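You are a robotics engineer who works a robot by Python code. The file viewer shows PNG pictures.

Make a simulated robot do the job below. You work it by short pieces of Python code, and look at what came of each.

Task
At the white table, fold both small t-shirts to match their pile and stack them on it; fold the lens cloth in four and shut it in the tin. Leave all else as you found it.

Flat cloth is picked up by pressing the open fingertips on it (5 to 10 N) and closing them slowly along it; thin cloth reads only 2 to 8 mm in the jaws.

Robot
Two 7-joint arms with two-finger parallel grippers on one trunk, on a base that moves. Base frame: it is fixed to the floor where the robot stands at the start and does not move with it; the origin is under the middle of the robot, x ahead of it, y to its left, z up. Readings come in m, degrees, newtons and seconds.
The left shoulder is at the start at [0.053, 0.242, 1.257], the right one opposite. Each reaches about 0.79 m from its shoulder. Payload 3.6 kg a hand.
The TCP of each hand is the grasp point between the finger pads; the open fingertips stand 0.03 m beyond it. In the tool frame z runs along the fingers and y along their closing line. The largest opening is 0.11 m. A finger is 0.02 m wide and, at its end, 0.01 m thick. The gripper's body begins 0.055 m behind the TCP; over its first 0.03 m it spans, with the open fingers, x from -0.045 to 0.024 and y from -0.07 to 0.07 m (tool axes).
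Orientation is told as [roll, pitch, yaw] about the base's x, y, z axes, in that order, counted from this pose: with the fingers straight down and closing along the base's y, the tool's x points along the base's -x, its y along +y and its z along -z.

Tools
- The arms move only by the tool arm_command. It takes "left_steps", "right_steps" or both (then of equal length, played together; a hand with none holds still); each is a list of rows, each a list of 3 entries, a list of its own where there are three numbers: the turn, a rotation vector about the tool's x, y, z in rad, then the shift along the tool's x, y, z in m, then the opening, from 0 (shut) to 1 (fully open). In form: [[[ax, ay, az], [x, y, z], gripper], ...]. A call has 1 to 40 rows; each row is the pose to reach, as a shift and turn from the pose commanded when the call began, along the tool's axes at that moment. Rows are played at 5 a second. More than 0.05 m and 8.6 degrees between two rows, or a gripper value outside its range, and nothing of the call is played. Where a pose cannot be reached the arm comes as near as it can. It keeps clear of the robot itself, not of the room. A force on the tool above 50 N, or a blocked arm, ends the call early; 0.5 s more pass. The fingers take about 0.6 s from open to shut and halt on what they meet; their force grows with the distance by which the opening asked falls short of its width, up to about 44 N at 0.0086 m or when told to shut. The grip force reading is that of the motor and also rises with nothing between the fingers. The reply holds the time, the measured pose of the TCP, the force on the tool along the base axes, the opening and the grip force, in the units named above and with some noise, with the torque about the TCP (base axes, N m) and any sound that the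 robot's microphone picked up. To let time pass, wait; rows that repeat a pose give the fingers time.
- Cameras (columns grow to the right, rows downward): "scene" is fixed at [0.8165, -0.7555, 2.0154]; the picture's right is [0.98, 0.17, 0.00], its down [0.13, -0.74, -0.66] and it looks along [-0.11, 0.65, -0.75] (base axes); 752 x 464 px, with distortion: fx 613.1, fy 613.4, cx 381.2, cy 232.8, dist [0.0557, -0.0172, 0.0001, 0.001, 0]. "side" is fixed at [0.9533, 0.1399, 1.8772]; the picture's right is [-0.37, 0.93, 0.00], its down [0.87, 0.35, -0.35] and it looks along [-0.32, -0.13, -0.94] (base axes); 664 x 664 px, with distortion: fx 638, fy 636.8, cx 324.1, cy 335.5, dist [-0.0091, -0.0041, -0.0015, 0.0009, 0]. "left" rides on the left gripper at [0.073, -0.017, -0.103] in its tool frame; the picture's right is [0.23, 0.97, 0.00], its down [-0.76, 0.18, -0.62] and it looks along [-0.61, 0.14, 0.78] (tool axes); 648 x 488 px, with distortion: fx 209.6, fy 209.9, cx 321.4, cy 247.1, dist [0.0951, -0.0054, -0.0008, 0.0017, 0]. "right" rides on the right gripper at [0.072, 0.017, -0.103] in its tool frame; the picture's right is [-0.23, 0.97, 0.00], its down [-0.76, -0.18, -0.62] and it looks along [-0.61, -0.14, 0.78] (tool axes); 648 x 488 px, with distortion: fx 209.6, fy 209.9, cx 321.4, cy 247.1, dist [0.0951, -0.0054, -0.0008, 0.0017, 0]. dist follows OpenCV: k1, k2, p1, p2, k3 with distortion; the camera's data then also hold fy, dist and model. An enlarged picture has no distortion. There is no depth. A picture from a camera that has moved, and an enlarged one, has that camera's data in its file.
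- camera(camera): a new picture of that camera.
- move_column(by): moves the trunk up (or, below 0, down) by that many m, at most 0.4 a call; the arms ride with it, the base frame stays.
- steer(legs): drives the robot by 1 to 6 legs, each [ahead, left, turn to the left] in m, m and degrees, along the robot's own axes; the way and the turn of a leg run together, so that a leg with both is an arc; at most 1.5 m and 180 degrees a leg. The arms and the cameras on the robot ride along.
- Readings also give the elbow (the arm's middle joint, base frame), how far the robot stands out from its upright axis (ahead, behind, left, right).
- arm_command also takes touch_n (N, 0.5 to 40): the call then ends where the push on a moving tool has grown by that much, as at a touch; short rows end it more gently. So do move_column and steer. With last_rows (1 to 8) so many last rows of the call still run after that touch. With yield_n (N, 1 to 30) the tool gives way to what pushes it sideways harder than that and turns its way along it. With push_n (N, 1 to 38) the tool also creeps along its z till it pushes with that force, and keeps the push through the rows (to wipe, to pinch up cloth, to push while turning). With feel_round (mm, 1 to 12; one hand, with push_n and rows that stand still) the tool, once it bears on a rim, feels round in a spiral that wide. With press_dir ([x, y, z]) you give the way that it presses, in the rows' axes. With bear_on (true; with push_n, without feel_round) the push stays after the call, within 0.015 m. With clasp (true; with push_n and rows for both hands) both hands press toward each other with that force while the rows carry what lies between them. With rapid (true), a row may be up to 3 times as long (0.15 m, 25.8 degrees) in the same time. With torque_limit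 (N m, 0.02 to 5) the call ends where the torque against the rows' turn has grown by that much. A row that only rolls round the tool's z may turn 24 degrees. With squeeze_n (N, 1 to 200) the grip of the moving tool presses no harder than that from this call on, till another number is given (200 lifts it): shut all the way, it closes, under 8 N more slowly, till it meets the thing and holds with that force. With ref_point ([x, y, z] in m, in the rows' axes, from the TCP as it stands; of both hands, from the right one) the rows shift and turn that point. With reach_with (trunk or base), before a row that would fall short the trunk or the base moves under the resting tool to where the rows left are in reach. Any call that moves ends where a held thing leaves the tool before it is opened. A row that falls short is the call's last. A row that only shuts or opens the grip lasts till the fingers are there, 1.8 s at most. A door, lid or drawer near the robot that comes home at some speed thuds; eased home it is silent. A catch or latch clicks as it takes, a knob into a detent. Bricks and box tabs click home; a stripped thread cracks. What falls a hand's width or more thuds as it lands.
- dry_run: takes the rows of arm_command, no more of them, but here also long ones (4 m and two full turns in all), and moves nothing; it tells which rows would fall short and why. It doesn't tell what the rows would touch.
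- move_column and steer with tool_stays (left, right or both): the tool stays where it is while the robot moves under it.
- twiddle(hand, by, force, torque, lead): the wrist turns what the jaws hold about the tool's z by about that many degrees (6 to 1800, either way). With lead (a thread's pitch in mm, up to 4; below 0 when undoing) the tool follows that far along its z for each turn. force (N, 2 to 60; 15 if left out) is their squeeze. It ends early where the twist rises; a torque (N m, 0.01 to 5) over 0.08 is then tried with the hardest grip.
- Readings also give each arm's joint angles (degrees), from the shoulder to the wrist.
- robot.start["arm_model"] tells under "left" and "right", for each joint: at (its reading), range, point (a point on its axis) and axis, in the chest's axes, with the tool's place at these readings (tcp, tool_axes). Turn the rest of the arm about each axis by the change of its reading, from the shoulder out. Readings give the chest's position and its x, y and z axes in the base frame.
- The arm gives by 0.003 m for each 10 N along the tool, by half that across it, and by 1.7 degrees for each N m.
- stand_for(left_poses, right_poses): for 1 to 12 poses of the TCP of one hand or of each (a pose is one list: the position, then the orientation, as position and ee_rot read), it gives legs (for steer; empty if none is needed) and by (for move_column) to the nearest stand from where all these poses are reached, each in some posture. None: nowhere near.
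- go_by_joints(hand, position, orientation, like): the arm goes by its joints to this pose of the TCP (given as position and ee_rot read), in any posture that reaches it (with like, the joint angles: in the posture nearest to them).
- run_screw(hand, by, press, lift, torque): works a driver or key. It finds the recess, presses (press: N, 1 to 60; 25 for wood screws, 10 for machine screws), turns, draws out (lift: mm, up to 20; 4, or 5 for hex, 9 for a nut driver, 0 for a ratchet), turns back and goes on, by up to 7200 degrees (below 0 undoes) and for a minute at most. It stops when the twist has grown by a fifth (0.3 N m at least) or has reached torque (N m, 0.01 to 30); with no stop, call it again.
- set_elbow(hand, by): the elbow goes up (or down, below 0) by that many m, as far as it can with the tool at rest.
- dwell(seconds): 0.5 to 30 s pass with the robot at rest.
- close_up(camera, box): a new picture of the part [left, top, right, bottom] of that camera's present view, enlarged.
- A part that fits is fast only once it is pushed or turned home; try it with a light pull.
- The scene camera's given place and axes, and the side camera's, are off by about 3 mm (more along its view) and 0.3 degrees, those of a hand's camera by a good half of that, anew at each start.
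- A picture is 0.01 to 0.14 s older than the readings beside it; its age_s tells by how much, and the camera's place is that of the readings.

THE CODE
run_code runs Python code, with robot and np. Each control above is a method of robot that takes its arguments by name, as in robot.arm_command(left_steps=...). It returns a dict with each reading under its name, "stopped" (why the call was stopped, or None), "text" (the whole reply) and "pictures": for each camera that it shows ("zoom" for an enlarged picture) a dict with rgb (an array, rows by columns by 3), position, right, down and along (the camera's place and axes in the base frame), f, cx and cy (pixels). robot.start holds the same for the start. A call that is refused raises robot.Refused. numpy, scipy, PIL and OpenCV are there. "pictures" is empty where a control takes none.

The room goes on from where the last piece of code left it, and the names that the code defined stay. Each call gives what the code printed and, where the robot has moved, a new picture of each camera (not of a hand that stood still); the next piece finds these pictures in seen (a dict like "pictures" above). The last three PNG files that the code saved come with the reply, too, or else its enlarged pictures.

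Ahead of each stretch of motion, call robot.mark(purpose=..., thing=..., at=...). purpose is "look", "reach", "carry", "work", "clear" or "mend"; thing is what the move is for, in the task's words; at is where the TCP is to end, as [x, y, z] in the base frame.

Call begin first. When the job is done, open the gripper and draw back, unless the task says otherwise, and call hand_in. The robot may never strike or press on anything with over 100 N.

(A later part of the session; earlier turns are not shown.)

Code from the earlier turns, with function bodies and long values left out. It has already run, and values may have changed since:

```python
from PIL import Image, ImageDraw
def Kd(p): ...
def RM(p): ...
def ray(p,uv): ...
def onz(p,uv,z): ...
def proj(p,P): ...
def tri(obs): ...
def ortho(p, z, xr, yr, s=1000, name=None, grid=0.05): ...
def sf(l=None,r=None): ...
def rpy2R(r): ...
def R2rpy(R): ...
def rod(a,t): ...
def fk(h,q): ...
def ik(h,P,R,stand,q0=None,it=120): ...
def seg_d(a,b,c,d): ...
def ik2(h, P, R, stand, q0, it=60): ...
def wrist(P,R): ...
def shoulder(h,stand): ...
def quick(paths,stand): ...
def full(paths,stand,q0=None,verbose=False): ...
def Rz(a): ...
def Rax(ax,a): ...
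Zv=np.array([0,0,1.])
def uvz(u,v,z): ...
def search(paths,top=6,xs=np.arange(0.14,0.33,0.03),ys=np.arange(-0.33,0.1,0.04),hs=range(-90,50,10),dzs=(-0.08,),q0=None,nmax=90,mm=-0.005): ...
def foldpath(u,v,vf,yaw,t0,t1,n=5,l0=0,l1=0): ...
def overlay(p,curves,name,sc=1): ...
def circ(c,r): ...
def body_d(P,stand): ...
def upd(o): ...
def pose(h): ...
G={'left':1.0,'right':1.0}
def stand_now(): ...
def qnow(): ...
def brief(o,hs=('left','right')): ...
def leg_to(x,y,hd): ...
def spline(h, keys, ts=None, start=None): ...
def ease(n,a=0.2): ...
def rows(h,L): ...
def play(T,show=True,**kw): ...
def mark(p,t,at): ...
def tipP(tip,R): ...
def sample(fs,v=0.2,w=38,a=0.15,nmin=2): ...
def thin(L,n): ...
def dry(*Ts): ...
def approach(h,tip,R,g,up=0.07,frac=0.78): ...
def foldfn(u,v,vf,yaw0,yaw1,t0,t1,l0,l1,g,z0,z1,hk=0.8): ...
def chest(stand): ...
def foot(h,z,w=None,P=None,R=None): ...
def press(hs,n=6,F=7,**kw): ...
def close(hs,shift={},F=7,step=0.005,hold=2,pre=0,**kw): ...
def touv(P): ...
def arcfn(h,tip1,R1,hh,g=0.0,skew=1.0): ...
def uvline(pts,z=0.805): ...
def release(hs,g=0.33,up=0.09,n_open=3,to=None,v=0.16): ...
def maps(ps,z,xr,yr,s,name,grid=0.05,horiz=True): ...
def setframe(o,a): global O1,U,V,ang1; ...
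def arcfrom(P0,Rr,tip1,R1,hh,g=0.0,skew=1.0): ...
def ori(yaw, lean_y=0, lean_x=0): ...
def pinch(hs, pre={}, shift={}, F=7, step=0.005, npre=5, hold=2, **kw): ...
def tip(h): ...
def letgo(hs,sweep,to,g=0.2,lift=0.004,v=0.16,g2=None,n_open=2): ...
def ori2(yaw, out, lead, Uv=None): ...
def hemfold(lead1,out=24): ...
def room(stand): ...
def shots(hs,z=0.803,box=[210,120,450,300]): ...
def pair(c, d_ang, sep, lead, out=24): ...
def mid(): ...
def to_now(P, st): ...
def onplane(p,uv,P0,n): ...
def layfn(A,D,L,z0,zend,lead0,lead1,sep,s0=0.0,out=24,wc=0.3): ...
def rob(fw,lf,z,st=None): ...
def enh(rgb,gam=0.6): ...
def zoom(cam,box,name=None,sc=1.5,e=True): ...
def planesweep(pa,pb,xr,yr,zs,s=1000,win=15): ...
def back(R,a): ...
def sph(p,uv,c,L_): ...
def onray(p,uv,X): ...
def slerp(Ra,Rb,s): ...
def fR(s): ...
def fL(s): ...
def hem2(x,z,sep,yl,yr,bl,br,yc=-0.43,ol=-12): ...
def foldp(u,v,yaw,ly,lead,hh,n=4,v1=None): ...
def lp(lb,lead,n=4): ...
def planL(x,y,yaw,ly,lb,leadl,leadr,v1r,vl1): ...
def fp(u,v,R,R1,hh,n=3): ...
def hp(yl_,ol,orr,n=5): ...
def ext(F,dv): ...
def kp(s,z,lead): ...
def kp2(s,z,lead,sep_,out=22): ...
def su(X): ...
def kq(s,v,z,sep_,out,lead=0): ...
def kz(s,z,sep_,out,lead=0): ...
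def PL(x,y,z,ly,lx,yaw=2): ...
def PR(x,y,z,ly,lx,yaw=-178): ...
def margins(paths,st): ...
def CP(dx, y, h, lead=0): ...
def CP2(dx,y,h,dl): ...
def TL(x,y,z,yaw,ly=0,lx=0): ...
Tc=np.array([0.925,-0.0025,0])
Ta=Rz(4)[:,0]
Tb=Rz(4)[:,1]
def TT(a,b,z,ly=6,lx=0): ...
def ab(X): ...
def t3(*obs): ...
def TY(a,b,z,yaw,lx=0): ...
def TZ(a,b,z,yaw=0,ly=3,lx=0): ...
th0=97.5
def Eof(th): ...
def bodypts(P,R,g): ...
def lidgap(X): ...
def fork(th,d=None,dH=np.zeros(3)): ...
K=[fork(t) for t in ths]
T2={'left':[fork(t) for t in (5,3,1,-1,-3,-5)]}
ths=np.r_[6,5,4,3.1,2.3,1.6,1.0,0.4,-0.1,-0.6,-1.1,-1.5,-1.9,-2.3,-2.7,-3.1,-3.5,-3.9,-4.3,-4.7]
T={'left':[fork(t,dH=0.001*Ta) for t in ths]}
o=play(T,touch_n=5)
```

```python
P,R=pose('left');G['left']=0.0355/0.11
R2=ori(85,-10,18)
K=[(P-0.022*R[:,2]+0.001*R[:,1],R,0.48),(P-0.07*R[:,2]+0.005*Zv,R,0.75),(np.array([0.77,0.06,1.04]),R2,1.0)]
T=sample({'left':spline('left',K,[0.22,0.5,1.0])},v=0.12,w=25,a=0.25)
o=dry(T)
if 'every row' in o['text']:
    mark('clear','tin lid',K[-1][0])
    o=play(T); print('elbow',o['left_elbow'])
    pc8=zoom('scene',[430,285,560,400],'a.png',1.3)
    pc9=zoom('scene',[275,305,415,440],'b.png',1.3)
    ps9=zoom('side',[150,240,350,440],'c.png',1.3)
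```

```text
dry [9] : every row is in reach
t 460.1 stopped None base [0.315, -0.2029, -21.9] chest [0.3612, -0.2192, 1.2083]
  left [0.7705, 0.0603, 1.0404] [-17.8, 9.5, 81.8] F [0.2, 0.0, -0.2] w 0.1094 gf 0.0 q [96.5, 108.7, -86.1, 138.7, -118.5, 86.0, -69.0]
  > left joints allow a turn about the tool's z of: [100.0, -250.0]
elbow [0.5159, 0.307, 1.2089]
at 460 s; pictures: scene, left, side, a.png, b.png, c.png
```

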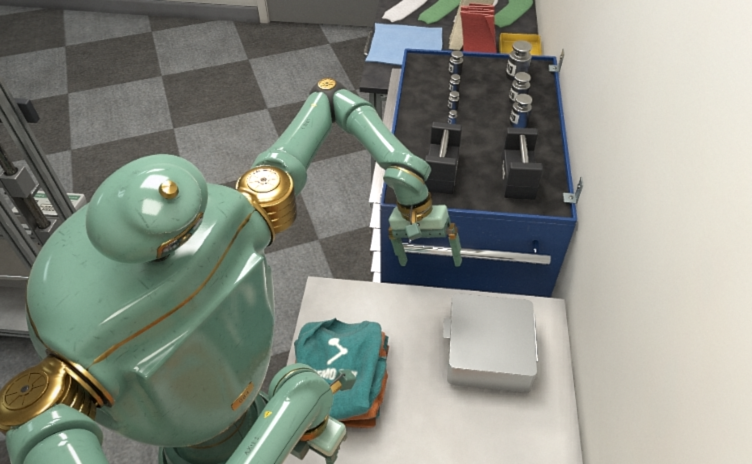

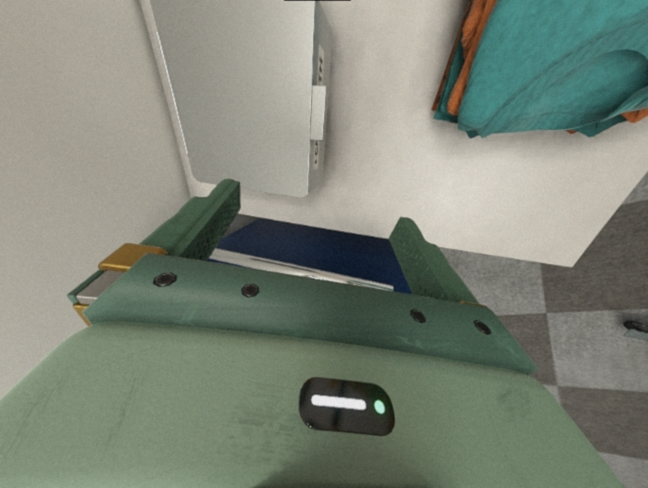

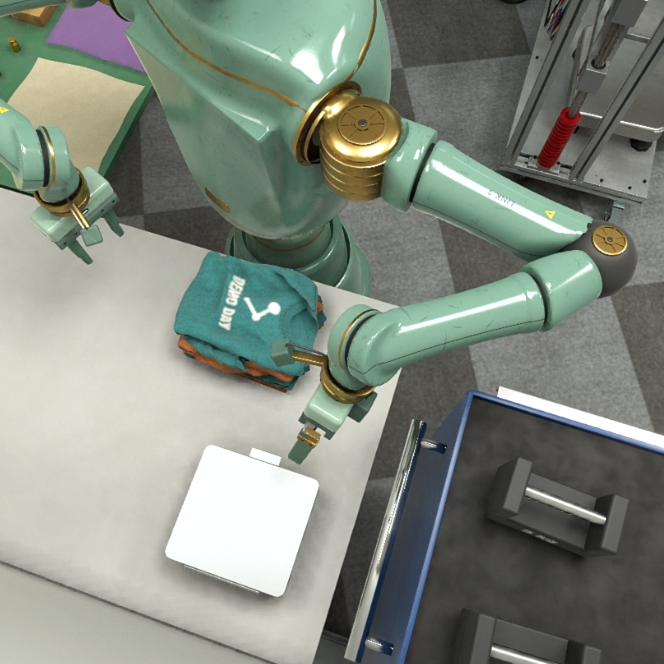

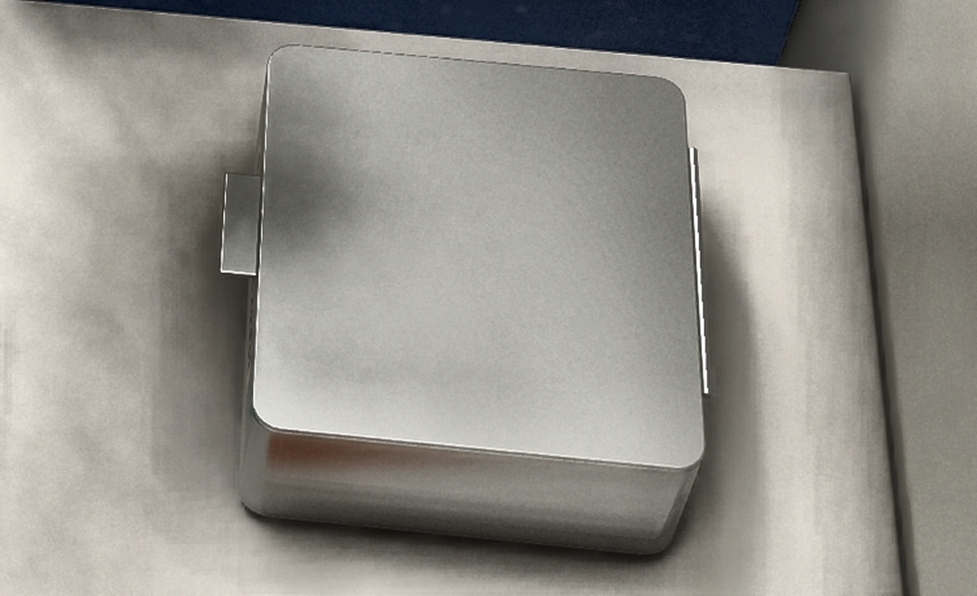

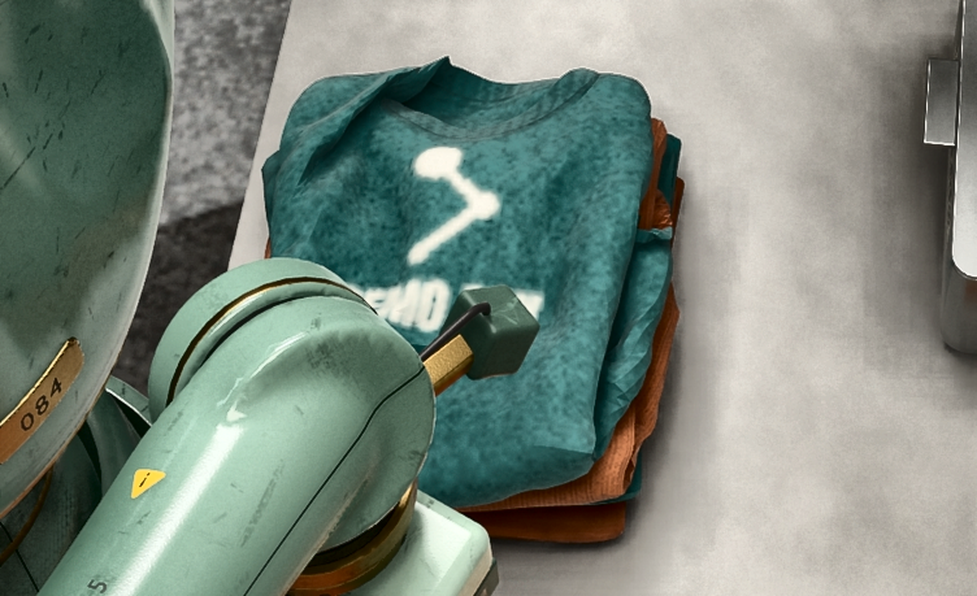

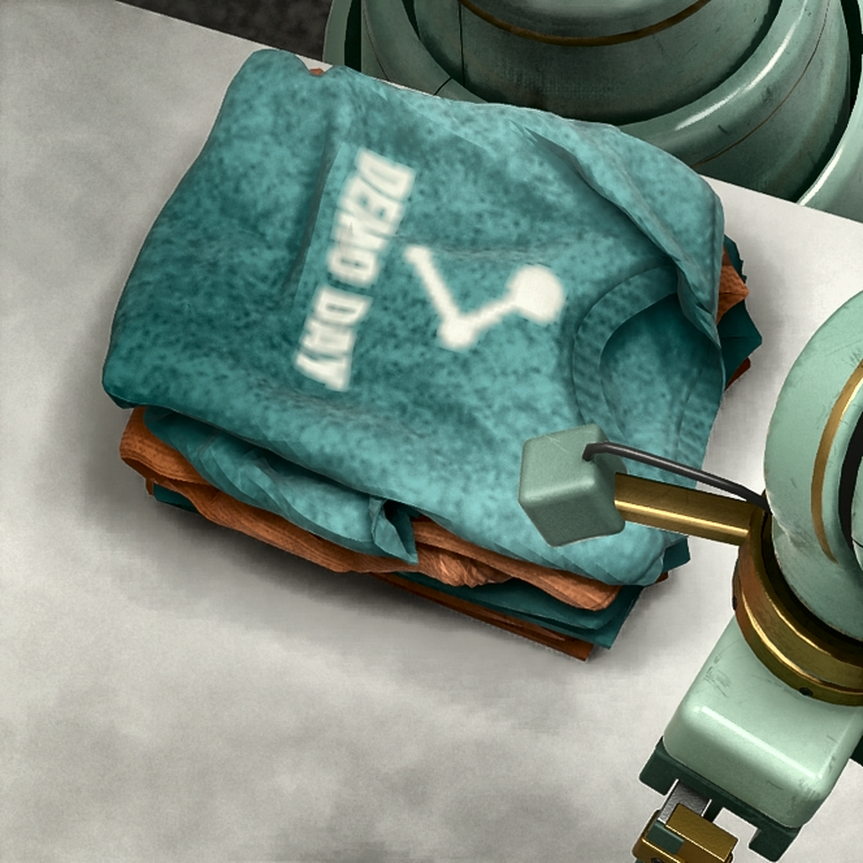

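```python
for c,n in(('scene','a.png'),('side','b.png')):
    A=robot.start['pictures'][c]['rgb'];Bn=robot.camera(camera=c)['pictures'][c]['rgb']
    Image.fromarray(np.hstack([A,Bn])).save(n)
print('hinge now',t3((pc8,(693,148),1.3),(robot.close_up(camera='side',box=[150,550,290,640])['pictures']['zoom'],(730,440),1.4)), ab(onz(pc8,np.array([693,148])/1.3,0.876)),ab(onz(pc8,np.array([707,393])/1.3,0.876)))
```

```text
hinge now ((0.094, 0.059, 0.876), [0.0018, 0.0018]) (0.096, 0.058, 0.876) (0.095, -0.06, 0.876)
at 460 s; pictures: a.png, b.png
```

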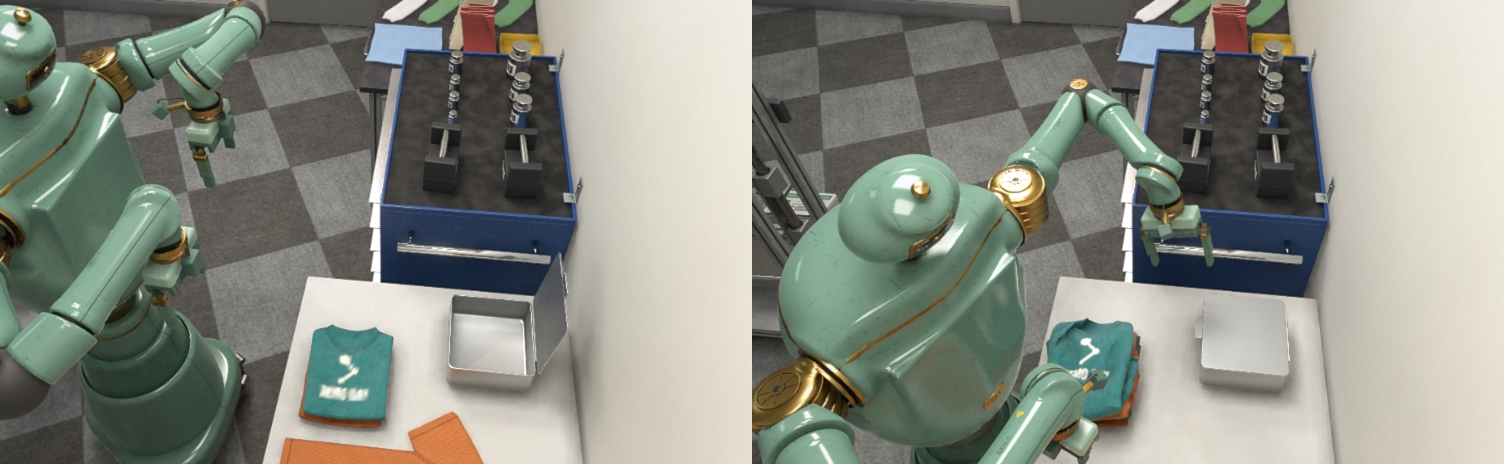

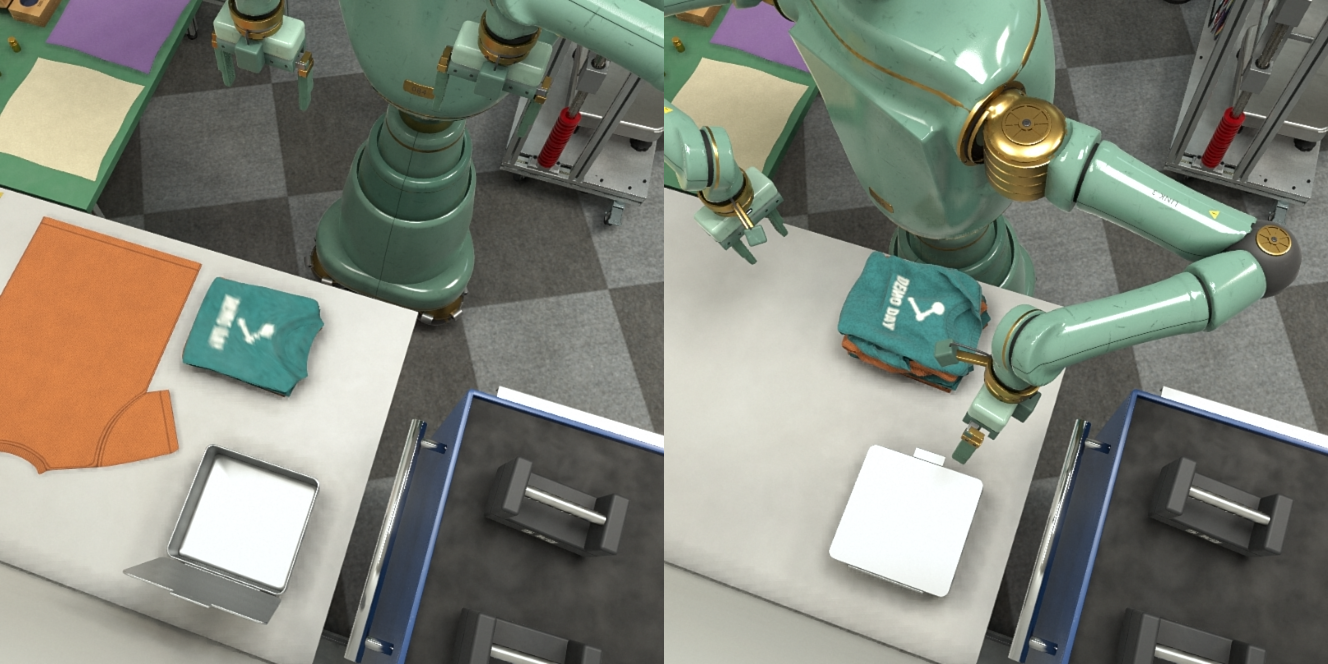

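Request:
hand_in()

```text
Handed in.
```

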